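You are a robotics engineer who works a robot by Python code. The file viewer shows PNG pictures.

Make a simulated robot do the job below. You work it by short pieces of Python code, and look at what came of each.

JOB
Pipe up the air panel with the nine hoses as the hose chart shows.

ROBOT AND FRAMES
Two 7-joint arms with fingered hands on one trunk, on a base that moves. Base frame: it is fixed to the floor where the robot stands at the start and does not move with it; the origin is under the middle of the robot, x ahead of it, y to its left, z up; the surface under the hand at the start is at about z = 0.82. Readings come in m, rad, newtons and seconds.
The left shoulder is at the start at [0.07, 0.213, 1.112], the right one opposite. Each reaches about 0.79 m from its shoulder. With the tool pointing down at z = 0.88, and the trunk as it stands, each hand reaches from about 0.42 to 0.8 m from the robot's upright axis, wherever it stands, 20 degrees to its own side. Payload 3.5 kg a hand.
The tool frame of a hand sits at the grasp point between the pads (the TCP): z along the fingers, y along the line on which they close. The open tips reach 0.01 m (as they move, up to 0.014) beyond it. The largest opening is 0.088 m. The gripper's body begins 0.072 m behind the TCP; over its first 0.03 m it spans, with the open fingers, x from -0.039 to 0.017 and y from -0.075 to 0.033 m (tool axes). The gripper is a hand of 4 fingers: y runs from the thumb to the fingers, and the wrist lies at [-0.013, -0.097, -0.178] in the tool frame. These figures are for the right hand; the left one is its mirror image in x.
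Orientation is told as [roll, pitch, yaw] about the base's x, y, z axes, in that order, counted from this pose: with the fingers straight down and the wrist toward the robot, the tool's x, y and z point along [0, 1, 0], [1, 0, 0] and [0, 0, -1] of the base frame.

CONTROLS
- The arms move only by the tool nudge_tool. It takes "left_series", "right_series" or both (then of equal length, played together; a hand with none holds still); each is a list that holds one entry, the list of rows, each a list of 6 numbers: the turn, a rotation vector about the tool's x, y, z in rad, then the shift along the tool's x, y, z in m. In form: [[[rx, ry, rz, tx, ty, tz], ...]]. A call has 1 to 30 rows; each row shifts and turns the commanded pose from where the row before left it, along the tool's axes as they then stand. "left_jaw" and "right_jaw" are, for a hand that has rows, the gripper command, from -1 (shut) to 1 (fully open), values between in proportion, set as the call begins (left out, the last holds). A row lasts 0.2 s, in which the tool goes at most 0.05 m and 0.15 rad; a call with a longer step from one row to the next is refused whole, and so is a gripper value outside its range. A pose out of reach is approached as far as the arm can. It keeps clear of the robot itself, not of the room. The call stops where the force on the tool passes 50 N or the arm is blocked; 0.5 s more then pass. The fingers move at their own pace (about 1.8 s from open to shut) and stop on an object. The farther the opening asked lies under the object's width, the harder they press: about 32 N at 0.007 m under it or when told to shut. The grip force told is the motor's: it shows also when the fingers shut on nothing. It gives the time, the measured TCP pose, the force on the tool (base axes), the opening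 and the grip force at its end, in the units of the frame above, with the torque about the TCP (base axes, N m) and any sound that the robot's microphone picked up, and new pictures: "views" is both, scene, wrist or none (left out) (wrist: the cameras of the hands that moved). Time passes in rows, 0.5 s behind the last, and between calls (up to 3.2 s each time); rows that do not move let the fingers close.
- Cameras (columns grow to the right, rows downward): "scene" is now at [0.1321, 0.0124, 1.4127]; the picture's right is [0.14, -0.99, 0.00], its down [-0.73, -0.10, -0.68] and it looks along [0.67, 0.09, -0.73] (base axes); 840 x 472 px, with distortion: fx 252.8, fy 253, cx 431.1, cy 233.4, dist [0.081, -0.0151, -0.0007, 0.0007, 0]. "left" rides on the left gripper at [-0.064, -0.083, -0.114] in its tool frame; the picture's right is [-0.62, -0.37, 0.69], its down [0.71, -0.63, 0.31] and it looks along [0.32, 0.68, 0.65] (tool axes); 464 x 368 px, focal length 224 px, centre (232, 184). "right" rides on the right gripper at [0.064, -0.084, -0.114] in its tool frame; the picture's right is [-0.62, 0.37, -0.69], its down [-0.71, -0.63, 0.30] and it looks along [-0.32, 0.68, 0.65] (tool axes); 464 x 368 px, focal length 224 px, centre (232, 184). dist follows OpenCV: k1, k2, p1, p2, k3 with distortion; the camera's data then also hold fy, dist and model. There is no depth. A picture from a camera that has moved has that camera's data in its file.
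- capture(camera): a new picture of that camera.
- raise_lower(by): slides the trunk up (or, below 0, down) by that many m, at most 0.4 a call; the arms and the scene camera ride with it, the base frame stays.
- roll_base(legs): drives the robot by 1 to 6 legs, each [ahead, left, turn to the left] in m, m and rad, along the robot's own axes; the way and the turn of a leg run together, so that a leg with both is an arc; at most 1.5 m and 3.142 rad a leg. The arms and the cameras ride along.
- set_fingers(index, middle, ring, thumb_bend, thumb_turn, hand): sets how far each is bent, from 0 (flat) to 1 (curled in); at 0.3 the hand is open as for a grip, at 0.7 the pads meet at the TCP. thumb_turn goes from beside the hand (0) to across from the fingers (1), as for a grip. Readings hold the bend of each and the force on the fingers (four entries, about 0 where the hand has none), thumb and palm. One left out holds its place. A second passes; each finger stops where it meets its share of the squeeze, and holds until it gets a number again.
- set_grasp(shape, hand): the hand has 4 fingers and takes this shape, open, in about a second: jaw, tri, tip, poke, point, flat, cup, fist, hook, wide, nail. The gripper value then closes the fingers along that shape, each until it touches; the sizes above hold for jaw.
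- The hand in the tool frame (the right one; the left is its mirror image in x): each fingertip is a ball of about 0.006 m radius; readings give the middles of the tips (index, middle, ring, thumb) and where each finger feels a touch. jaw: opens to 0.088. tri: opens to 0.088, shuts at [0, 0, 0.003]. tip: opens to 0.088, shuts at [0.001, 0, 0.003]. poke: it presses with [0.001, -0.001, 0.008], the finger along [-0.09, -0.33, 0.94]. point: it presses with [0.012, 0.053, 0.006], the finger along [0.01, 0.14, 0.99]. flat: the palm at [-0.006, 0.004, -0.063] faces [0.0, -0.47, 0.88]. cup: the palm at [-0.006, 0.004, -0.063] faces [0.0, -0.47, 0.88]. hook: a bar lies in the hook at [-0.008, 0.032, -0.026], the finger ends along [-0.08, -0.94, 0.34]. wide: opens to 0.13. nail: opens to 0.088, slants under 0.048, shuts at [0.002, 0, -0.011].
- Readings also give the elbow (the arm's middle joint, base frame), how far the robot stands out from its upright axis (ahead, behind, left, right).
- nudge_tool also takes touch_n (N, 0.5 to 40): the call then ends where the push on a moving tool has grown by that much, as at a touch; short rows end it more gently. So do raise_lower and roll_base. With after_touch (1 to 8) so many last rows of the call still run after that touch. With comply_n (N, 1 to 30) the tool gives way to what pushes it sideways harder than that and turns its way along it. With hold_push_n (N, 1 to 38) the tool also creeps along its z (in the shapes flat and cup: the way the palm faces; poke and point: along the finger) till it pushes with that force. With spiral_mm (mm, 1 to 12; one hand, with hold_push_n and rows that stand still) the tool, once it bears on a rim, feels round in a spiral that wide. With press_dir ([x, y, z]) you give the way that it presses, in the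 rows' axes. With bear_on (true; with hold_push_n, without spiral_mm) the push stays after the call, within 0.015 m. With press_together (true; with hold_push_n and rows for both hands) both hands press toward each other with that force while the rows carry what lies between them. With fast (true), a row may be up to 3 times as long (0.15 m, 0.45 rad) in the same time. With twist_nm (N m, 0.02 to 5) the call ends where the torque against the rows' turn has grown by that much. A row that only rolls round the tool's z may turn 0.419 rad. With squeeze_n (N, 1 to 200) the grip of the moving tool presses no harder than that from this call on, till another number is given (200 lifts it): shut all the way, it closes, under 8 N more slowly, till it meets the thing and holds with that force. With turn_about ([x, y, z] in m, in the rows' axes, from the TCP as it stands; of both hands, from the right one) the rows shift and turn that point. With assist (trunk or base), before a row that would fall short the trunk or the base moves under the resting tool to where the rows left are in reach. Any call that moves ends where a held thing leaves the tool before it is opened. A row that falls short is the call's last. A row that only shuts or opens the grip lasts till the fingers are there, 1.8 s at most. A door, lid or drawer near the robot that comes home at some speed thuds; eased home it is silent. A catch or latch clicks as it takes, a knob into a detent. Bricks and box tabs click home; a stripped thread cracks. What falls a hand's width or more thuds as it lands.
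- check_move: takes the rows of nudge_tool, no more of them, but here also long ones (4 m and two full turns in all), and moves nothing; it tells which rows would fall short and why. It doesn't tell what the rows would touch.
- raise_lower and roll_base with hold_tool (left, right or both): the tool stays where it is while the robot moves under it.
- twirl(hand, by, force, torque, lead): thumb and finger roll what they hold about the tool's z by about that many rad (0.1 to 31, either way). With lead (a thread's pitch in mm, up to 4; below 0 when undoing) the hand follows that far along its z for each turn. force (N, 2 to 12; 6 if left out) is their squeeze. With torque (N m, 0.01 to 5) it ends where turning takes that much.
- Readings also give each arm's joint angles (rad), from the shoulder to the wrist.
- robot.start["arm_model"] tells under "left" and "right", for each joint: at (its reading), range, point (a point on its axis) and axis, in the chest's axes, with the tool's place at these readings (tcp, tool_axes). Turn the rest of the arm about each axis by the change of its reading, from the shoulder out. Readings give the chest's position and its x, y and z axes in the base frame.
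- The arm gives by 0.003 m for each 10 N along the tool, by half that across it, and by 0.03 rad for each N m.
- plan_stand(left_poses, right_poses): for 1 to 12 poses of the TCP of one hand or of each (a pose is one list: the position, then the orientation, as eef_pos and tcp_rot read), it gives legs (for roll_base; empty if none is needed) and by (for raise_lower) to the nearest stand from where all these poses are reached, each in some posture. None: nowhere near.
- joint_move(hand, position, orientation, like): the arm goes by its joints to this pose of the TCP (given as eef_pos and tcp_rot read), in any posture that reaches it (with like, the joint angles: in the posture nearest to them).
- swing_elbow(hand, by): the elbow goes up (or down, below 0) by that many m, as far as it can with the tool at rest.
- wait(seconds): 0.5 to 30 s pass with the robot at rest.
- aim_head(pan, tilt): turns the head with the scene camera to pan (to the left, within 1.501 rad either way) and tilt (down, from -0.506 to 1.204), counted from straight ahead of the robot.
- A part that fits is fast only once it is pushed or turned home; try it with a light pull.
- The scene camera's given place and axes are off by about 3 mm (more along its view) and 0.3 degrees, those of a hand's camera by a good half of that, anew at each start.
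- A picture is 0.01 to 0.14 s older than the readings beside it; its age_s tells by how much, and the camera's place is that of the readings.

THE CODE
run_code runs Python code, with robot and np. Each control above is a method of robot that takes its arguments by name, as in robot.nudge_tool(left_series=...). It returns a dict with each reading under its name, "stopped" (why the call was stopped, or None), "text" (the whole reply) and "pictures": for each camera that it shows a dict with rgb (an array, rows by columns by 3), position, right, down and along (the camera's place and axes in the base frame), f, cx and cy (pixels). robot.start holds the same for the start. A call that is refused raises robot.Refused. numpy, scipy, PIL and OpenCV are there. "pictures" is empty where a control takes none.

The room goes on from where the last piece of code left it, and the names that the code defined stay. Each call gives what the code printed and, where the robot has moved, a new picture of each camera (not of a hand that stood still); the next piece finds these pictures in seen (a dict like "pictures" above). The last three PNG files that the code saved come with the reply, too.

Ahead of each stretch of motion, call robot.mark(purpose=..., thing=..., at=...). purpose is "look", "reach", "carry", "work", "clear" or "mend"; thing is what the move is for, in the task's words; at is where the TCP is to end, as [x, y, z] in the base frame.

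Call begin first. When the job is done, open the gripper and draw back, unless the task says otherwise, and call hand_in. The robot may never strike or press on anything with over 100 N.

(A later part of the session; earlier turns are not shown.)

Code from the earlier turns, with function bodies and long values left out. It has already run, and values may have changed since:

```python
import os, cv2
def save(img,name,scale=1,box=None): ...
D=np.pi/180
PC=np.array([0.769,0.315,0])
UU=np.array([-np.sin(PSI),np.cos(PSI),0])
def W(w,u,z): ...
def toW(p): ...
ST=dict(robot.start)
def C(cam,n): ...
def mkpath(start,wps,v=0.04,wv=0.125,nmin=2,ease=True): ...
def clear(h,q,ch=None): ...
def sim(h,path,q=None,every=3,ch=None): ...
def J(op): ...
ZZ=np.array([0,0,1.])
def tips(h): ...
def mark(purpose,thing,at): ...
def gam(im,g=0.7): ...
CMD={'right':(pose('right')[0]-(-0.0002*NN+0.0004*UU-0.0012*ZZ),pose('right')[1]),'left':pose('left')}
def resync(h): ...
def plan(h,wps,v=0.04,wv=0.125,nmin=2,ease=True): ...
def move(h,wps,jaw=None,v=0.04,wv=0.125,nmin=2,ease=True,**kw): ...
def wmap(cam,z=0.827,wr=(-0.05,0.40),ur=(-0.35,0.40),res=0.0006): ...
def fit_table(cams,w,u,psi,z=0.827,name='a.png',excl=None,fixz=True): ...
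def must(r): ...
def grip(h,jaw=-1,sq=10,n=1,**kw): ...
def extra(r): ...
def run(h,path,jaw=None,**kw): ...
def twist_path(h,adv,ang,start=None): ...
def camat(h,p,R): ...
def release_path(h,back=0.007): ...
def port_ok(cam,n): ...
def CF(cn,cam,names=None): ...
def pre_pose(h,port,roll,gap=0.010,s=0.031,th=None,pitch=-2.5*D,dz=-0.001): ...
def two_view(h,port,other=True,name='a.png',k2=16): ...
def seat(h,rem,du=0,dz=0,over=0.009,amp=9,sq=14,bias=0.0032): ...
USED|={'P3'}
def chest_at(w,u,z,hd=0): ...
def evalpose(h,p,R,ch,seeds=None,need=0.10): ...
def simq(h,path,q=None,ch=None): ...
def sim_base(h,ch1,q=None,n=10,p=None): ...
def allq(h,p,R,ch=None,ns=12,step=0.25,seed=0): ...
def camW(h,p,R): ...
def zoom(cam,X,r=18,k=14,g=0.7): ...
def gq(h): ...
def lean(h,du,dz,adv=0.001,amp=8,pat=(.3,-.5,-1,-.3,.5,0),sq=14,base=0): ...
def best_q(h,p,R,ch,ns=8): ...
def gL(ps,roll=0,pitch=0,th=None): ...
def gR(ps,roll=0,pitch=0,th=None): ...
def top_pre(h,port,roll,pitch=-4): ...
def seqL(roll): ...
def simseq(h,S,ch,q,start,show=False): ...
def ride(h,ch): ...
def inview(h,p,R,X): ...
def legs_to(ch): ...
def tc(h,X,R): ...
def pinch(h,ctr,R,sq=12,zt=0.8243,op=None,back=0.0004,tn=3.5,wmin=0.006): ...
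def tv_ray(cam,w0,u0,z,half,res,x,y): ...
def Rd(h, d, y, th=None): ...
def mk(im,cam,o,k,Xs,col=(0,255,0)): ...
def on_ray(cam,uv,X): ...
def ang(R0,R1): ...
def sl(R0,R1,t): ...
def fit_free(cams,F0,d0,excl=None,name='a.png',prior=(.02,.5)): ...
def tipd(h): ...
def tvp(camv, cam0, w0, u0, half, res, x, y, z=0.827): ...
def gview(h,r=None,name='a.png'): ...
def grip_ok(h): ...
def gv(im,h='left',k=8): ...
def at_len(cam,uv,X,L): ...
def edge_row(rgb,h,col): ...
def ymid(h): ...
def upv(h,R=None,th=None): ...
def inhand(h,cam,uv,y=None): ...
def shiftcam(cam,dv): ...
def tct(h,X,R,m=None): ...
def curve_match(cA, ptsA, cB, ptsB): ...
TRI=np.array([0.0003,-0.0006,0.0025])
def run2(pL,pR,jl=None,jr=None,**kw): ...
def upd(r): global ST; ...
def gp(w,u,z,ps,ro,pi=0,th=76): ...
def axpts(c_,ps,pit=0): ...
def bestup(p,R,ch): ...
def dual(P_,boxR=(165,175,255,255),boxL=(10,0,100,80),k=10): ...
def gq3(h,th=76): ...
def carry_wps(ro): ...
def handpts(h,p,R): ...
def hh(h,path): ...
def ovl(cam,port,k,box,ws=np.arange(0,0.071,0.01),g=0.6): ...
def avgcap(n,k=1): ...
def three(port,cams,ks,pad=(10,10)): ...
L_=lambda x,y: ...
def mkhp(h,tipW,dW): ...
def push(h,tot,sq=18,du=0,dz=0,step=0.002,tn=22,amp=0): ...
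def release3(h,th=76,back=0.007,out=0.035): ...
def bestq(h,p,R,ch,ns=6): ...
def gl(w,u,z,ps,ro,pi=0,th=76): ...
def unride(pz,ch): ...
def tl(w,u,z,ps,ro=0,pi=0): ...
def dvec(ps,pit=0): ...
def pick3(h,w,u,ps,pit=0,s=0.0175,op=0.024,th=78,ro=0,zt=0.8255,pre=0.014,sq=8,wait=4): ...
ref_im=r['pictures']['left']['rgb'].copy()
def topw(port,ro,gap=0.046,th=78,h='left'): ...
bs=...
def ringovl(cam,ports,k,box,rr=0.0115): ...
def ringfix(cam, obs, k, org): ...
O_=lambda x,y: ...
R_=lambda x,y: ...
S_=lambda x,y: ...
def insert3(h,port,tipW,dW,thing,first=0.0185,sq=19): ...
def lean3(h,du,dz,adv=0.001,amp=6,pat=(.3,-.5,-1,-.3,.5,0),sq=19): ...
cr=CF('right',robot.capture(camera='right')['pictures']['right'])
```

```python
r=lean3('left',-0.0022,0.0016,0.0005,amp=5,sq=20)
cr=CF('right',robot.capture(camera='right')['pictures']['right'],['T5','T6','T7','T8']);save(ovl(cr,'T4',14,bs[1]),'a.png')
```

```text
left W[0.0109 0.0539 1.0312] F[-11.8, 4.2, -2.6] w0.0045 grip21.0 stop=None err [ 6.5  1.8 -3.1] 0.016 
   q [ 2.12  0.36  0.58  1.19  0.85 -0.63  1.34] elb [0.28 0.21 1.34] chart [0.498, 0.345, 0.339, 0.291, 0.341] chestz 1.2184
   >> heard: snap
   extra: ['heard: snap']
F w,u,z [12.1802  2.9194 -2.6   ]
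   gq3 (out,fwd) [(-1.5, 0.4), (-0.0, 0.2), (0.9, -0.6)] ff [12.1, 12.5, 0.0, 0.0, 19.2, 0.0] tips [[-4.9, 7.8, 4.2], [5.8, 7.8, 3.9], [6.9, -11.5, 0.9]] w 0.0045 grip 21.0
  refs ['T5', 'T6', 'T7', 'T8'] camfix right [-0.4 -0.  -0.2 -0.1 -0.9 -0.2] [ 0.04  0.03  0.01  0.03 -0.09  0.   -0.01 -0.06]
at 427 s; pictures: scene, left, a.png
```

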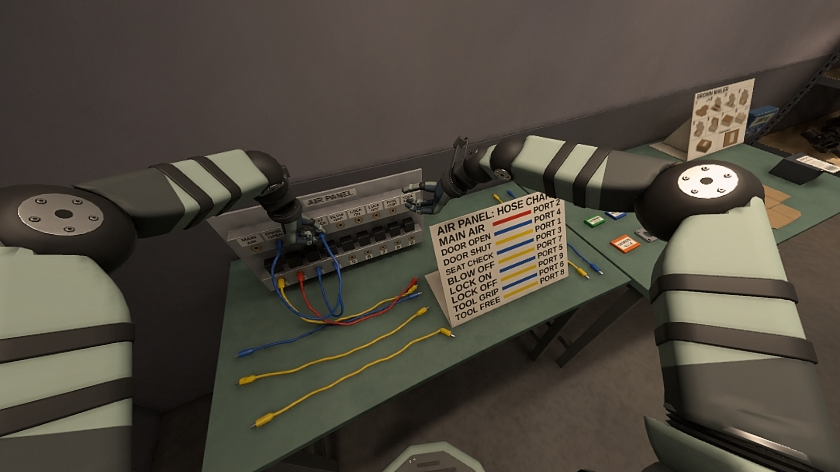

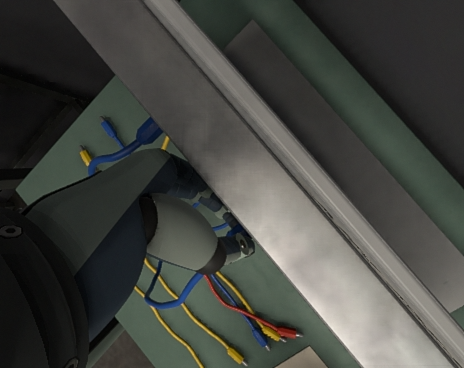

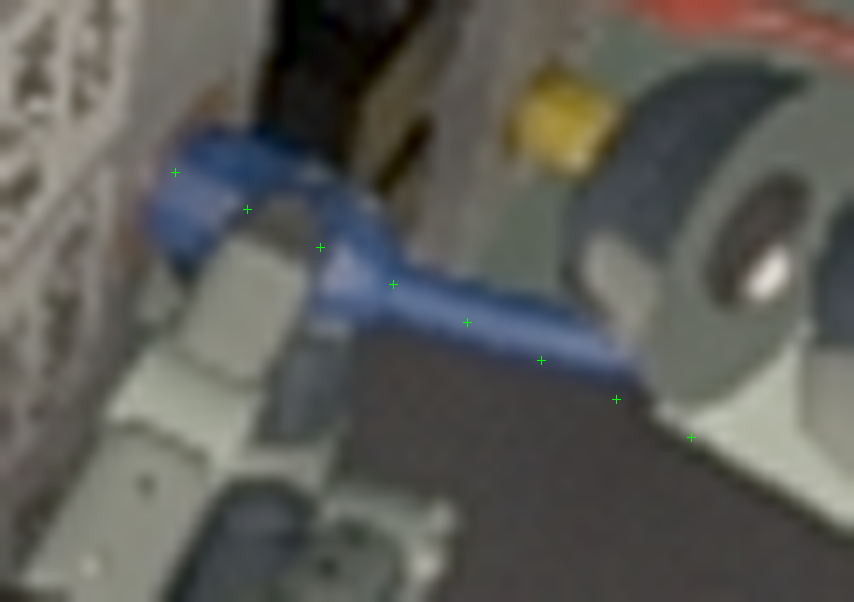

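```python
path=release3('left',78,out=0.04);mark('clear','blue hose in SEAT CHECK',path[-1][0])
r=must(run('left',path,jaw=J(0.026)));resync('left');USED.add('T4')
mark('reach','red hose for MAIN AIR, its free plug',tl(.126,-.158,.828,-72)[0])
r=must(move('left',[gl(.10,.01,1.09,-30,-32,0,66),tl(.12,-.09,1.02,-60,-12)],v=0.04))
r=upd(robot.set_grasp(shape='tip',hand='left'));resync('left')
cl=C(robot.capture(camera='left')['pictures']['left'],'left')
path=plan('left',[tl(.115,-.13,.93,-70,-5),tl(.112,-.150,.868,-72,-3)],v=0.03);print(simq('left',path),clear('left',simq('left',path)[0]))
r=must(run('left',path,jaw=J(0.022),views='both'))
cl=C(r['pictures']['left'],'left');save(wmap(cl,wr=(0.07,0.21),ur=(-0.22,-0.06),res=0.00016),'a.png')
```

```text
left W[0.027  0.0799 1.0651] F[0.1, 0.3, 0.7] w0.0249 grip0.0 stop=None err [ 1.4 -0.7 -1.8] 0.007 
   q [ 2.26  0.46  0.58  1.36  0.9  -0.6   1.32] elb [0.3  0.25 1.37] chart [0.537, 0.385, 0.372, 0.305, 0.365] chestz 1.2175
left W[ 0.1208 -0.0863  1.0248] F[-0.3, 0.3, 0.6] w0.0251 grip0.1 stop=None err [0.7 1.1 3.1] 0.004 
   q [2.23 0.2  0.68 1.97 0.7  0.46 1.24] elb [0.3  0.17 1.38] chart [0.488, 0.272, 0.226, 0.125, 0.142] chestz 1.2182
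(array([ 1.7631, -0.0327,  0.5053,  1.56  ,  0.3881,  0.715 ,  0.9214]), 0.37, 0.15, 0.0) [np.float64(0.349), np.float64(0.175), np.float64(0.15), np.float64(0.115), np.float64(0.057)]
left W[ 0.1121 -0.148   0.8686] F[-0.7, -0.2, -0.4] w0.0190 grip0.0 stop=None err [ 0.2 -0.4 -1.2] 0.005 
   q [ 1.77 -0.04  0.5   1.57  0.38  0.72  0.92] elb [0.28 0.09 1.25] chart [0.349, 0.176, 0.151, 0.115, 0.058] chestz 1.2181
at 435 s; pictures: scene, left, a.png
```

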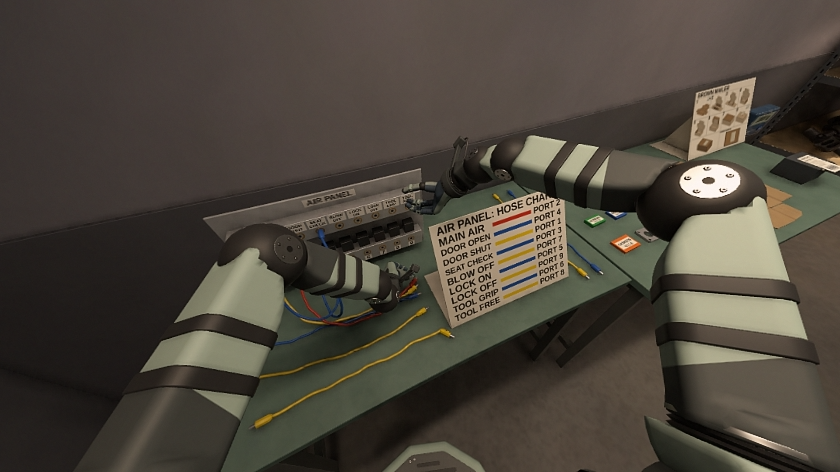

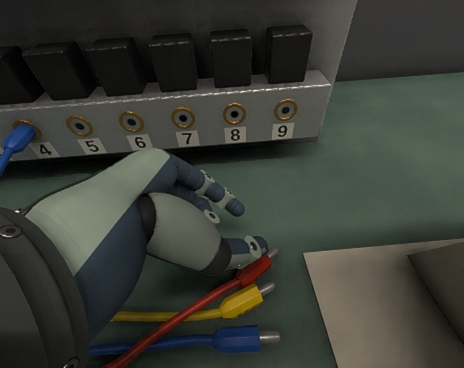

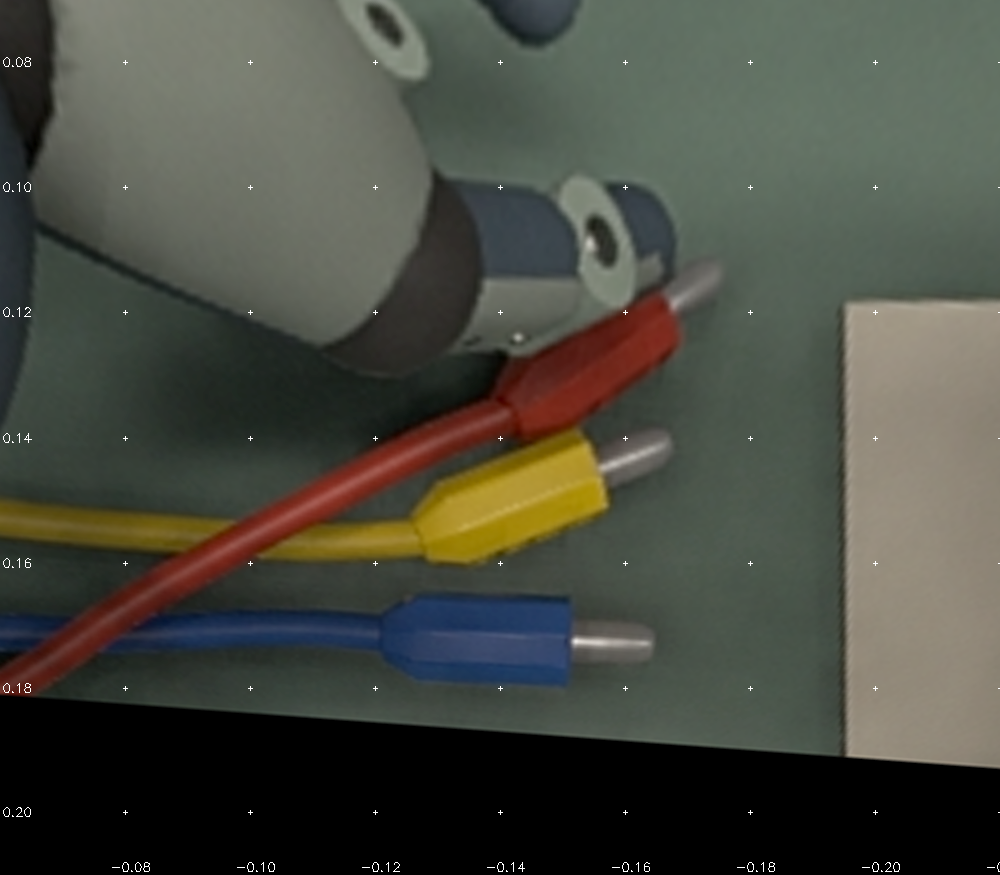

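```python
Rp=gL(-68,-2,0,46);cg=W(0.1180,-0.1560,0.827)
path=plan('left',[(tc('left',cg+0.016*ZZ,Rp),Rp)],v=0.012)
r=must(run('left',path));print(toW(tips('left'))[[0,3]])
r=pinch('left',cg,Rp,sq=8);grip_ok('left');print(toW(tips('left'))[[0,3]])
cl=C(r['pictures']['left'],'left');save(wmap(cl,wr=(0.07,0.19),ur=(-0.21,-0.08),res=0.0002),'b.png')
```

```text
left W[ 0.1186 -0.1528  0.8445] F[-0.3, -1.1, -0.1] w0.0189 grip0.1 stop=None err [ 0.6  0.8 -0.3] 0.006 
   q [ 1.66 -0.08  0.56  1.48  0.54  0.77  1.01] elb [0.28 0.07 1.22] chart [0.326, 0.156, 0.135, 0.105, 0.045] chestz 1.2181
[[ 0.1021 -0.1486  0.8415]
 [ 0.1346 -0.1618  0.8435]]
left W[ 0.1166 -0.1541  0.8305] F[0.3, -0.6, 0.4] w0.0220 grip0.1 stop=stopped in row 5 (left hand): the force on the tool changed by as much as was asked; the commanded pose now lies on the row's line, as far along as the tool got err [-1.1 -0.1  3.8] 0.003 
   q [ 1.62 -0.09  0.54  1.44  0.51  0.77  1.  ] elb [0.28 0.07 1.21] chart [0.32, 0.152, 0.133, 0.109, 0.048] chestz 1.2181
   mid [ 0.1166 -0.1565  0.8286] want [ 0.118  -0.156   0.8243]
left W[ 0.117  -0.1541  0.8307] F[-0.2, -0.2, 0.8] w0.0114 grip3.9 stop=None 
   q [ 1.62 -0.09  0.54  1.43  0.51  0.76  1.  ] elb [0.28 0.07 1.21] chart [0.319, 0.152, 0.132, 0.108, 0.047] chestz 1.2181
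   tips [-0.0001, 0.01, 0.0035] [0.0003, -0.0136, 0.0017] ff [3.5, 0.1, 0.0, 0.0, 3.1, 0.0] touch [[0.0005, 0.0066, 0.004], None, None, [0.0003, -0.0084, 0.0023]] t 439.1
   gq (out,fwd mm) index (0.8, -0.1) thumb (0.4, 0.4) span 15.1 width 0.0114
   gq (out,fwd mm) index (0.8, -0.1) thumb (0.4, 0.4) span 15.1 width 0.0114
   tipd [-0.4 23.6  1.8] 23.7 ff [3.5, 0.1, 0.0, 0.0, 3.1, 0.0] w0 0.0126
[[ 0.1069 -0.1527  0.8279]
 [ 0.1293 -0.1601  0.8298]]
at 439 s; pictures: scene, left, a.png, b.png
```

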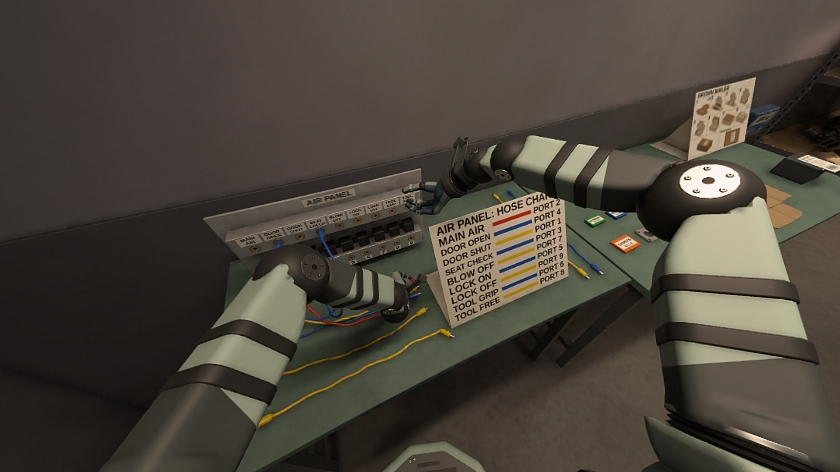

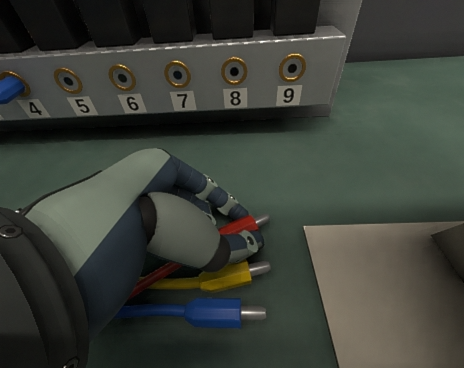

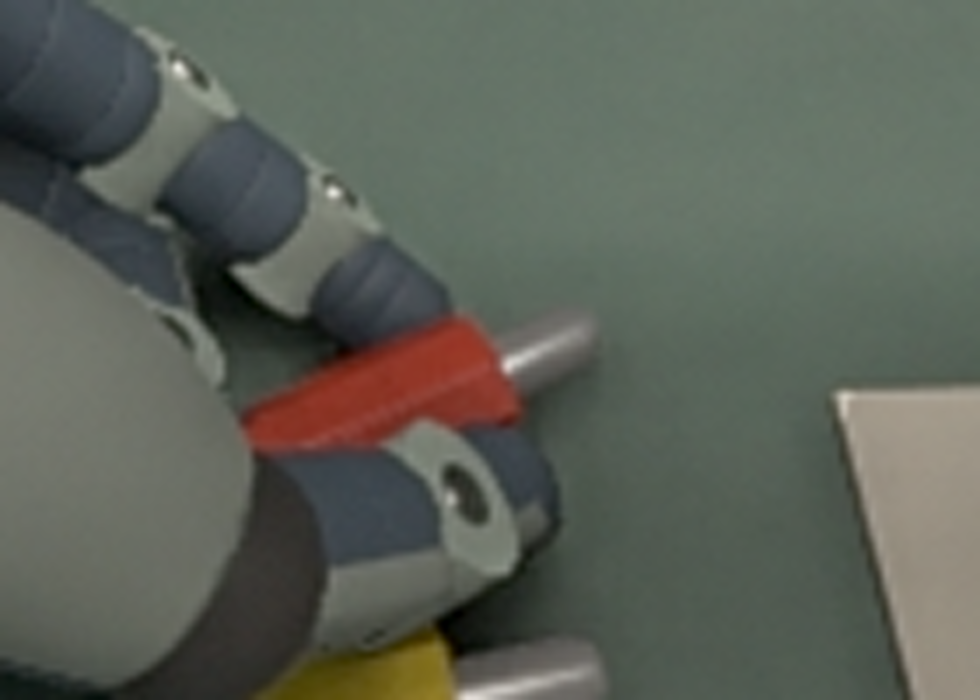

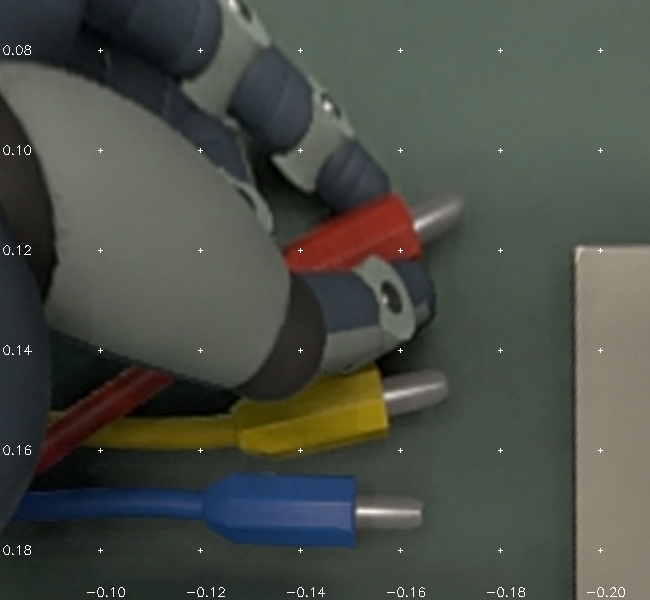

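```python
wps=[tl(.121,-.146,.853,-70,-2),tl(.19,-.125,.868,-92,-2),tl(.265,-.092,.848,-106,0),tl(.270,-.090,.8290,-106,0)]
path=plan('left',wps,v=0.022,wv=0.11);print(simq('left',path))
mark('carry','red hose for MAIN AIR (out from behind the chart, to grip it with three fingers)',path[-1][0])
r=must(run('left',path,views='wrist'));gq('left')
cl=C(r['pictures']['left'],'left');save(wmap(cl,wr=(0.17,0.35),ur=(-0.2,0.0),res=0.0002),'b.png')
```

```text
(array([ 1.6544, -0.1878, -0.1718,  1.9083, -1.0513,  0.9401, -0.0944]), 0.21, 0.139, 0.0)
left W[ 0.2678 -0.0869  0.8296] F[0.1, -0.9, 3.2] w0.0120 grip5.7 stop=None err [-0.9  1.2 -1.3] 0.006 
   q [ 1.64 -0.13 -0.12  1.91 -1.04  0.93 -0.16] elb [0.28 0.08 1.21] chart [0.325, 0.317, 0.277, 0.113, 0.192] chestz 1.2186
   gq (out,fwd mm) index (0.7, 2.3) thumb (4.0, 0.5) span 17.4 width 0.012
at 442 s; pictures: scene, left, b.png
```

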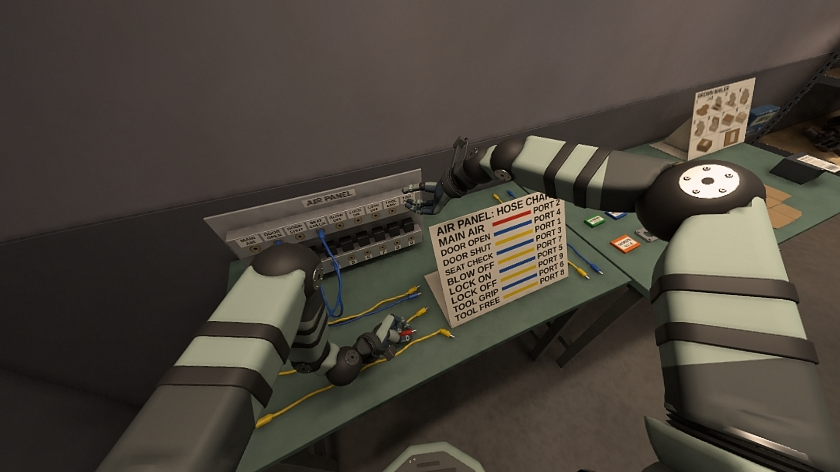

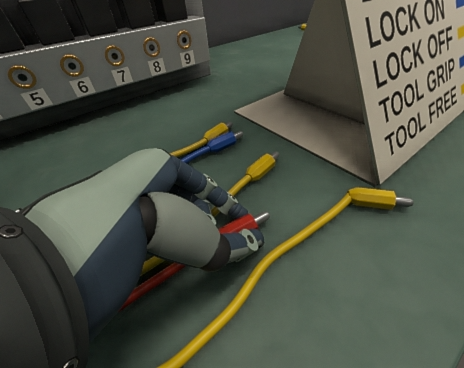

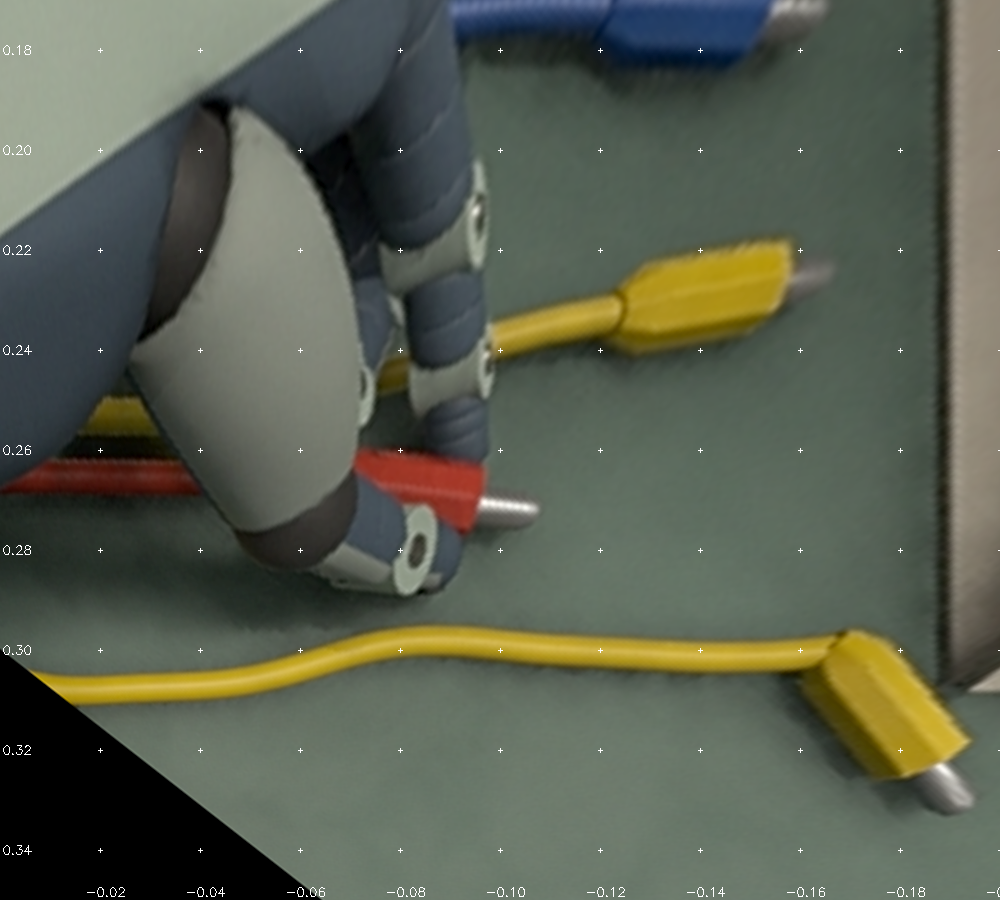

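```python
mark('reach','red hose for MAIN AIR, its free plug (three-finger grip)',gl(.268,-.079,.828,-96,0)[0])
p0_=CMD['left'];path=[p0_,p0_]+mkpath(p0_,[tl(.270,-.088,.838,-105),gl(.268,-.079,.850,-96,0,0,78)],v=0.012,wv=0.13)
r=must(run('left',path,jaw=J(0.024)))
r=upd(robot.set_grasp(shape='tri',hand='left'))
cl=C(robot.capture(camera='left')['pictures']['left'],'left');ctr,ps=fit_table([cl],0.269,-0.083,-96*D,name='a.png')
save(wmap(cl,wr=(0.21,0.33),ur=(-0.15,0.0),res=0.0002),'b.png')
```

```text
left W[ 0.2675 -0.0785  0.8515] F[0.5, 0.2, -0.8] w0.0235 grip0.1 stop=None err [ 0.1 -0.3 -0.9] 0.003 
   q [ 1.91 -0.19  0.59  2.05  0.81  0.71  0.86] elb [0.31 0.05 1.29] chart [0.351, 0.248, 0.232, 0.119, 0.151] chestz 1.2176
plug centre W [ 0.2685 -0.0825  0.8268] psi -54.5 roll 6 pitch 0.6 cost 5.1
at 446 s; pictures: scene, left, a.png, b.png
```

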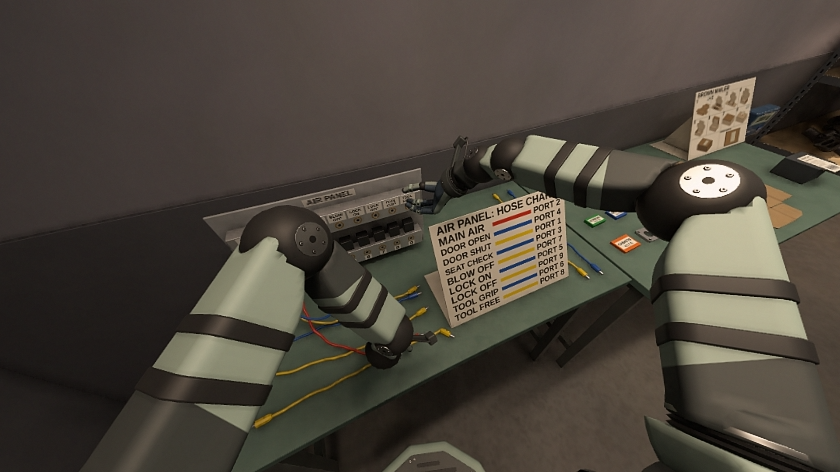

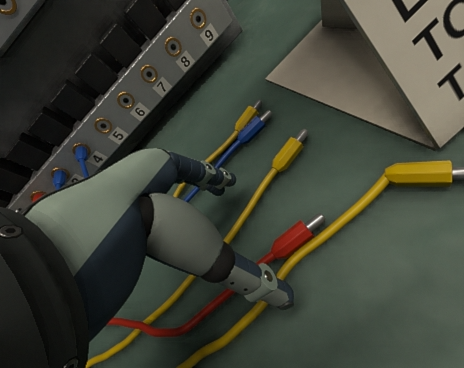

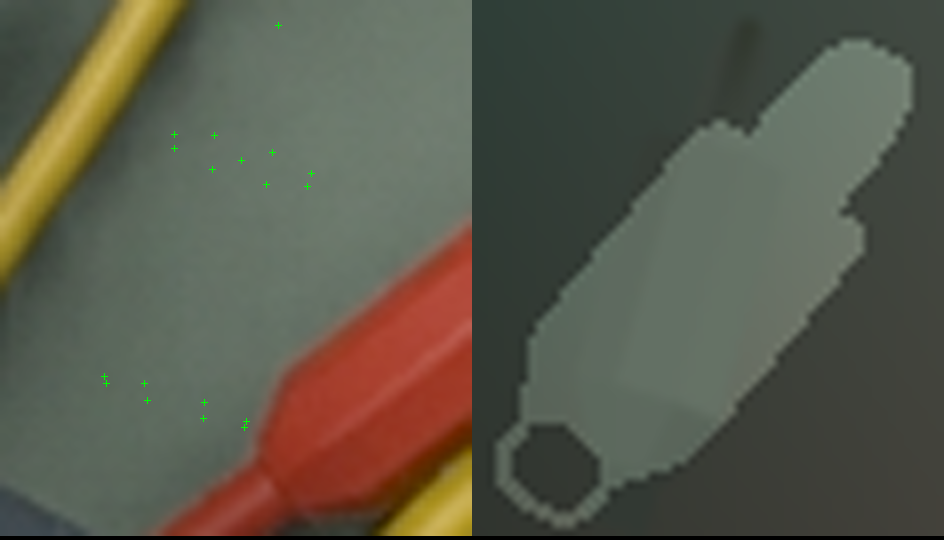

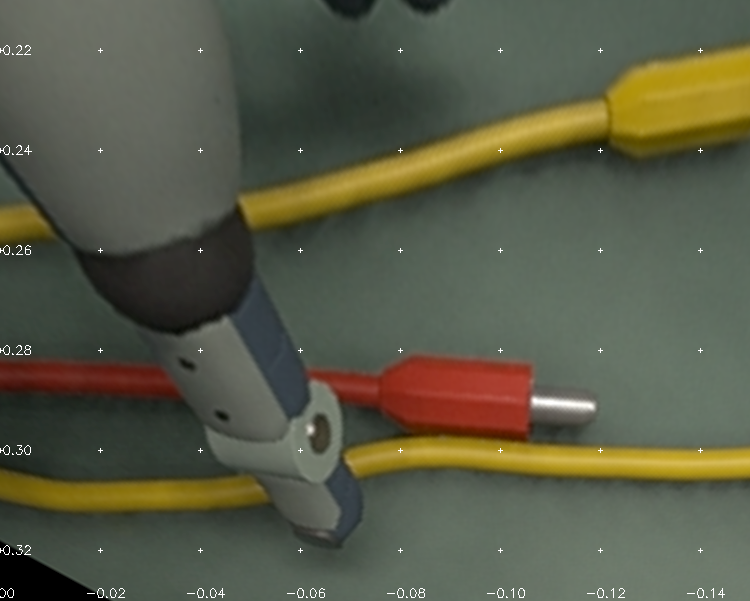

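```python
ctr,ps=fit_table([cl],0.2895,-0.094,-94*D,name='a.png')
path=plan('left',[gl(.2812,-.046,.842,-94,6,0,78)],v=0.008,nmin=7,ease=False)
r=must(run('left',path,jaw=J(0.021)));print(toW(tips('left'))[[0,1,3]])
path=plan('left',[gl(.2812,-.046,.826,-94,6,0,78)],v=0.005,ease=False);path.append((path[-1][0]+0.0008*ZZ,path[-1][1]))
r=run('left',path,touch_n=2.5,after_touch=1);t_=toW(tips('left'))[[0,1,3]];print(t_)
z0=toW(CMD['left'][0]+CMD['left'][1]@(TRI*[-1,1,1]))[2];print(z0)
if t_[2,2]<0.8305:
    path=plan('left',[gl(.2895,-.055,z0+0.0005,-94,6,0,78),gl(.2905,-.075,z0+0.0005,-94,6,0,78),gl(.2895,-.0895,z0+0.0005,-94,4,0,78)],v=0.008)
    r=run('left',path,views='wrist');print(toW(tips('left'))[[0,1,3]])
    cl=C(r['pictures']['left'],'left');save(wmap(cl,wr=(0.23,0.35),ur=(-0.17,-0.02),res=0.0002),'b.png')
```

```text
plug centre W [ 0.2903 -0.093   0.8277] psi -88.9 roll 22 pitch -12.4 cost 73.2
left W[ 0.2823 -0.0454  0.844 ] F[0.2, 0.0, -0.6] w0.0195 grip0.0 stop=None err [ 1.5 -0.2 -0.4] 0.005 
   q [ 1.75 -0.19  0.65  2.14  1.24  0.9   1.21] elb [0.3  0.04 1.24] chart [0.321, 0.273, 0.269, 0.152, 0.182] chestz 1.2137
[[ 0.2663 -0.0541  0.8433]
 [ 0.2657 -0.0398  0.8394]
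 [ 0.299  -0.045   0.8391]]
left W[ 0.2819 -0.0464  0.8336] F[0.5, -0.1, 0.0] w0.0195 grip0.0 stop=stopped in row 5 (left hand): the force on the tool changed by as much as was asked; the commanded pose now lies on the row's line, as far along as the tool got err [ 1.1 -1.2  4.4] 0.007 
   q [ 1.72 -0.2   0.62  2.1   1.22  0.92  1.18] elb [0.3  0.04 1.23] chart [0.315, 0.266, 0.264, 0.152, 0.176] chestz 1.2136
[[ 0.2658 -0.055   0.8329]
 [ 0.2653 -0.0407  0.8289]
 [ 0.2985 -0.046   0.8287]]
0.8311728312132437
left W[ 0.2898 -0.0895  0.8327] F[-0.1, 0.8, 0.6] w0.0191 grip0.0 stop=None err [ 0.8 -0.7 -1.4] 0.016 
   q [ 1.72 -0.25  0.71  1.99  1.18  0.79  1.08] elb [0.31 0.03 1.23] chart [0.311, 0.252, 0.235, 0.109, 0.155] chestz 1.2136
[[ 0.2739 -0.0982  0.8315]
 [ 0.2733 -0.0838  0.8278]
 [ 0.3066 -0.0889  0.8281]]
at 451 s; pictures: scene, left, a.png, b.png
```

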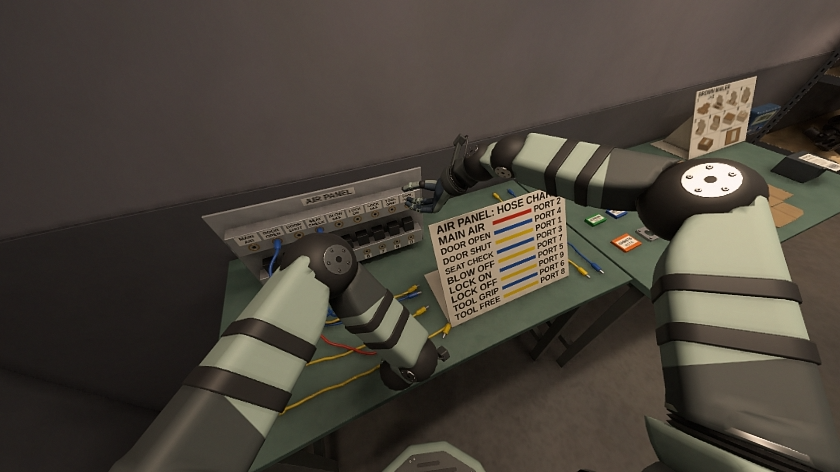

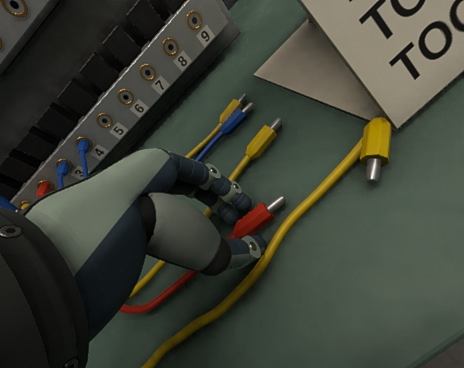

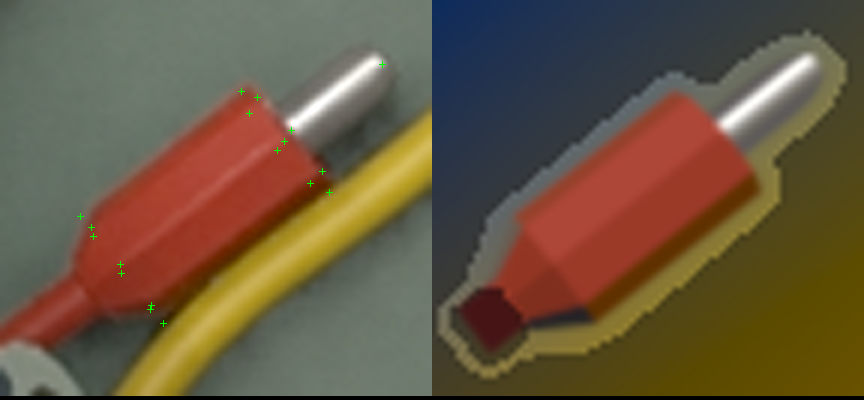

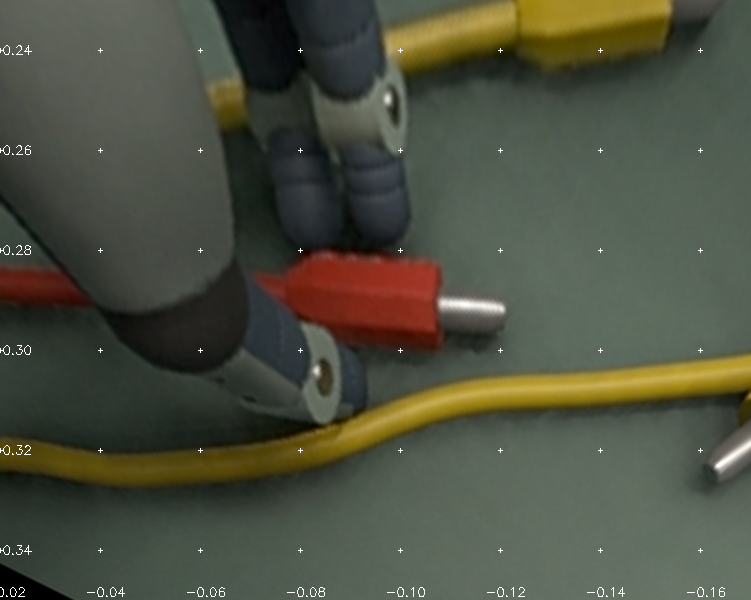

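```python
path=plan('left',[gl(.2895,-.0918,z0-0.0005,-95,1.5,-3,78)],v=0.004)
r=run('left',path,touch_n=3);print(toW(tips('left'))[[0,1,3]])
r=grip('left',sq=8,n=4,views='wrist');gq3('left',78)
im=r['pictures']['left']['rgb'];save(np.hstack([cv2.resize(gam(x[:,::-1][175:255,165:255],0.6),None,fx=9,fy=9,interpolation=cv2.INTER_CUBIC) for x in (ref_im,im)]),'a.png')
wps=[gl(.293,-.075,.852,-92,-6,0,78),gl(.305,.07,.90,-60,-40,3,78),gl(.235,.185,.975,-25,-75,3,78),gl(.11,.203,1.024,-4,-92,2,78),topw('T1',-95)]
resync('left');path=plan('left',wps,v=0.03,wv=0.11);q=sim('left',path+[topw('T1',-95,0.016)],every=3)
```

```text
left W[ 0.2896 -0.0912  0.8321] F[-0.1, -0.1, -0.7] w0.0191 grip0.0 stop=None err [ 0.7  0.  -1. ] 0.008 
   q [ 1.7  -0.18  0.76  1.95  1.16  0.75  0.92] elb [0.3  0.04 1.24] chart [0.315, 0.241, 0.224, 0.107, 0.148] chestz 1.2178
[[ 0.2739 -0.1001  0.8299]
 [ 0.2733 -0.0856  0.8267]
 [ 0.3066 -0.0901  0.8283]]
left W[ 0.29   -0.0915  0.8323] F[-0.3, -0.3, 0.4] w0.0074 grip6.1 stop=None 
   q [ 1.7  -0.18  0.76  1.95  1.16  0.75  0.92] elb [0.3  0.04 1.23] chart [0.314, 0.242, 0.224, 0.106, 0.148] chestz 1.2178
   tips [-0.0083, 0.0094, 0.0041] [-0.0001, -0.0137, 0.0031] ff [3.0, 2.7, 0.0, 0.0, 5.7, 0.0] touch [[-0.008, 0.0045, 0.0044], [0.0068, 0.0063, 0.0051], None, [-0.0006, -0.0081, 0.0037]] t 454.1
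   gq3 (out,fwd) [(0.4, -0.2), (0.8, 1.6), (0.5, 0.6)] ff [3.0, 2.7, 0.0, 0.0, 5.7, 0.0] tips [[-8.3, 9.4, 4.1], [8.2, 10.0, 4.0], [-0.1, -13.7, 3.1]] w 0.0074 grip 6.1
2 [1.82 0.1  0.83 2.13 0.99 0.62 0.83] e0.000 m0.38 elb [0.27 0.12 1.27] chart [0.382, 0.262, 0.249, 0.14, 0.165]
5 [1.89 0.46 0.8  2.28 0.85 0.48 0.77] e0.000 m0.24 elb [0.26 0.22 1.29] chart [0.476, 0.31, 0.297, 0.202, 0.202]
8 [1.99 0.83 0.71 2.33 0.79 0.25 0.67] e0.000 m0.18 elb [0.29 0.33 1.29] chart [0.559, 0.378, 0.355, 0.264, 0.257]
11 [ 2.17  1.26  0.61  2.3   0.83 -0.01  0.52] e0.000 m0.22 elb [0.37 0.43 1.26] chart [0.569, 0.466, 0.431, 0.318, 0.335]
14 [ 2.34  1.57  0.62  2.11  1.04 -0.31  0.43] e0.000 m0.41 elb [0.43 0.47 1.21] chart [0.569, 0.54, 0.506, 0.367, 0.416]
17 [ 2.37  1.61  0.64  1.89  1.02 -0.55  0.52] e0.000 m0.45 elb [0.44 0.47 1.21] chart [0.569, 0.581, 0.551, 0.388, 0.474]
20 [ 2.31  1.49  0.59  1.65  0.69 -0.76  0.77] e0.000 m0.66 elb [0.41 0.46 1.23] chart [0.569, 0.6, 0.575, 0.402, 0.521]
23 [ 2.02  1.28  0.67  1.38  0.22 -0.91  1.14] e0.000 m0.95 elb [0.36 0.43 1.24] chart [0.569, 0.598, 0.582, 0.416, 0.549]
25 [ 1.83  1.16  0.77  1.15  0.07 -1.01  1.27] e0.000 m1.00 elb [0.33 0.4  1.23] chart [0.569, 0.592, 0.585, 0.426, 0.56]
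at 454 s; pictures: scene, left, a.png
```

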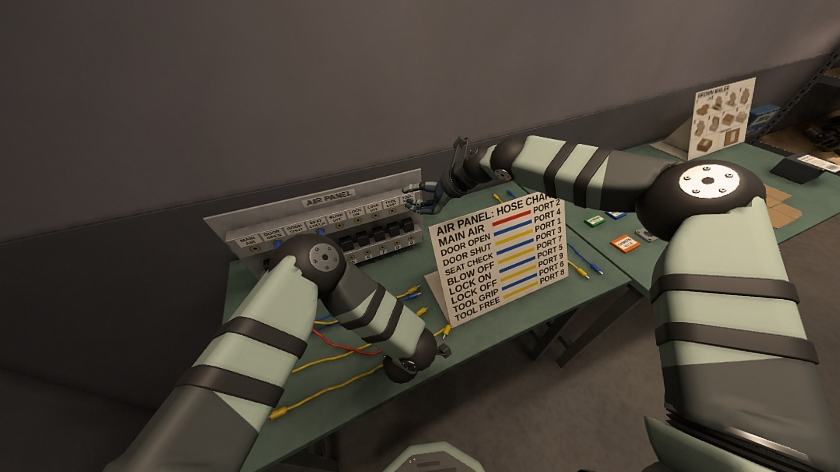

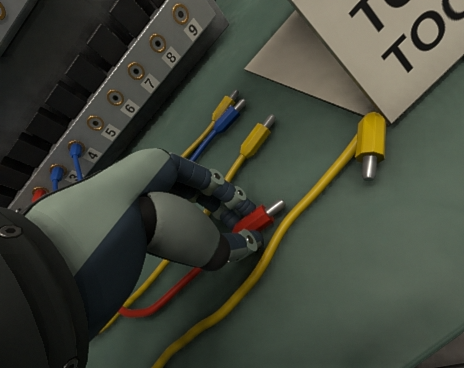

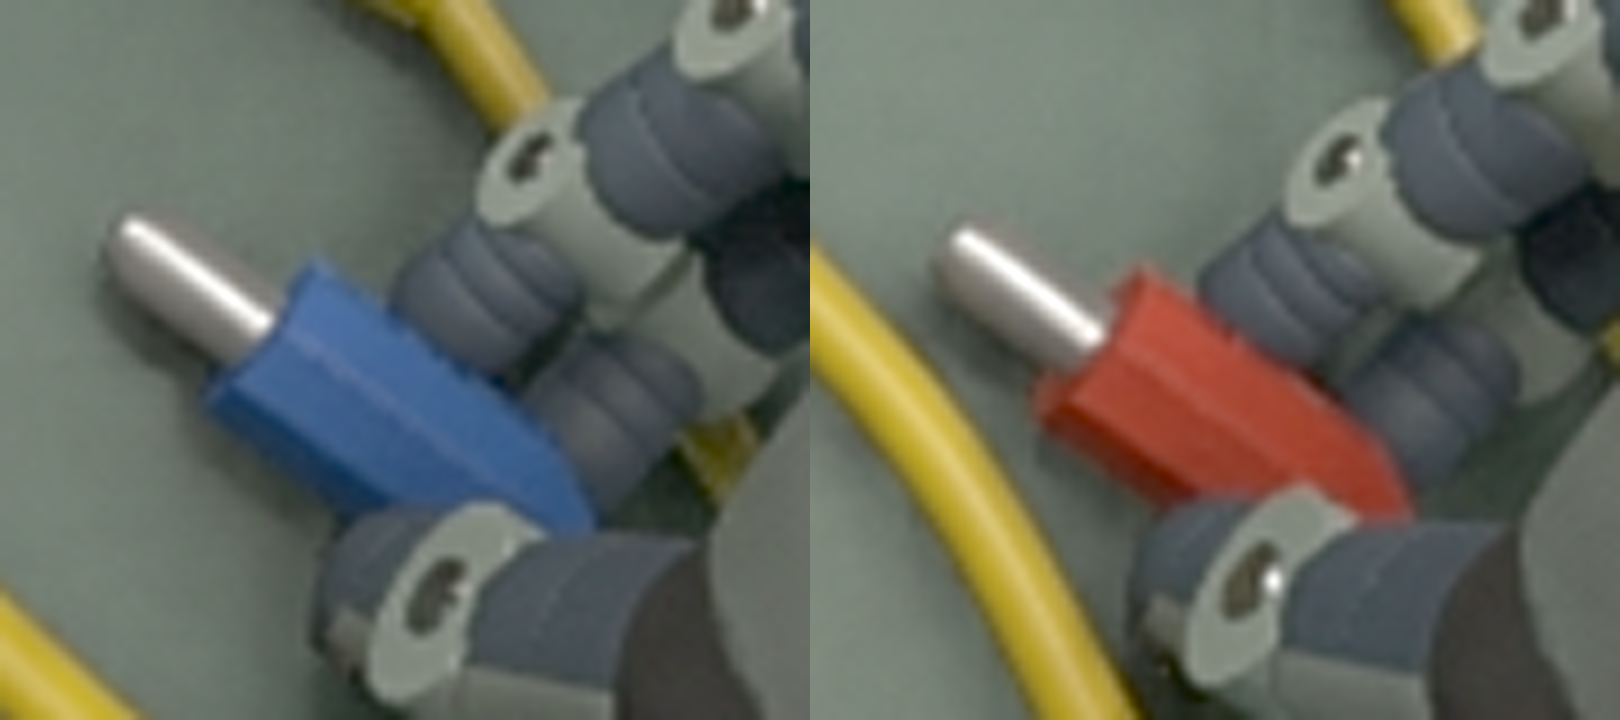

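```python
ref_im=im.copy()
wps=[gl(.293,-.075,.852,-92,-6,0,78),gl(.305,.07,.90,-60,-40,3,78),gl(.235,.185,.975,-25,-75,3,78),gl(.11,.203,1.024,-3,-92,1,79),topw('T1',-95,0.046,81)]
path=plan('left',wps,v=0.03,wv=0.11)
mark('carry','red hose into MAIN AIR',topw('T1',-95,0.016)[0])
r=must(run('left',path,views='both'));gq3('left',78)
cl=C(r['pictures']['left'],'left');cs=CF('scene',r['pictures']['scene']);cr=CF('right',robot.capture(camera='right')['pictures']['right'])
ims,bs=three('T1',[cl,cr,cs],[8,16,18],(22,22));print(bs,[i.shape for i in ims]);save(ringovl(cl,['T1','T2'],8,bs[0]),'a.png');save(ims[1],'b.png');save(ims[2],'c.png')
```

```text
left W[0.0463 0.2044 1.0292] F[-0.4, -0.3, -0.1] w0.0091 grip7.8 stop=None err [-0.3  2.1  0.5] 0.001 
   q [ 1.95  1.23  0.71  1.29  0.2  -0.99  1.14] elb [0.35 0.43 1.24] chart [0.57, 0.598, 0.587, 0.419, 0.552] chestz 1.2157
   gq3 (out,fwd) [(-1.2, -0.9), (0.8, 1.2), (1.2, 1.5)] ff [4.6, 3.5, 0.0, 0.0, 7.5, 0.1] tips [[-6.3, 9.0, 4.0], [7.3, 9.3, 2.1], [-0.4, -11.5, 1.9]] w 0.0091 grip 7.8
  refs ['T1', 'T3', 'T5', 'T6', 'T7', 'T8', 'P5', 'P6', 'P7', 'P8', 'P9'] camfix scene [ 0.   0.1  0.  -0.8  0.2 -0.3] [ 0.01  0.02  0.08  0.01 -0.09  0.02 -0.02 -0.05 -0.03  0.02  0.02  0.01 -0.05 -0.02  0.09  0.03 -0.05 -0.04  0.06 -0.07 -0.03  0.13]
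  refs ['T3', 'T5', 'T6', 'T7', 'T8', 'T9', 'P6', 'P7', 'P8', 'P9'] camfix right [-1.3  0.1  0.4 -0.5  1.4  0.8] [ 0.11 -0.34 -0.09  0.   -0.06 -0.06 -0.09 -0.13 -0.17 -0.01 -0.23  0.06  0.34  0.4   0.16  0.16  0.2  -0.1  -0.09  0.09]
[(200, 159, 318, 268), (134, 266, 208, 326), (232, 225, 277, 290)] [(872, 944, 3), (960, 1184, 3), (1170, 810, 3)]
at 460 s; pictures: scene, left, a.png, b.png, c.png
```

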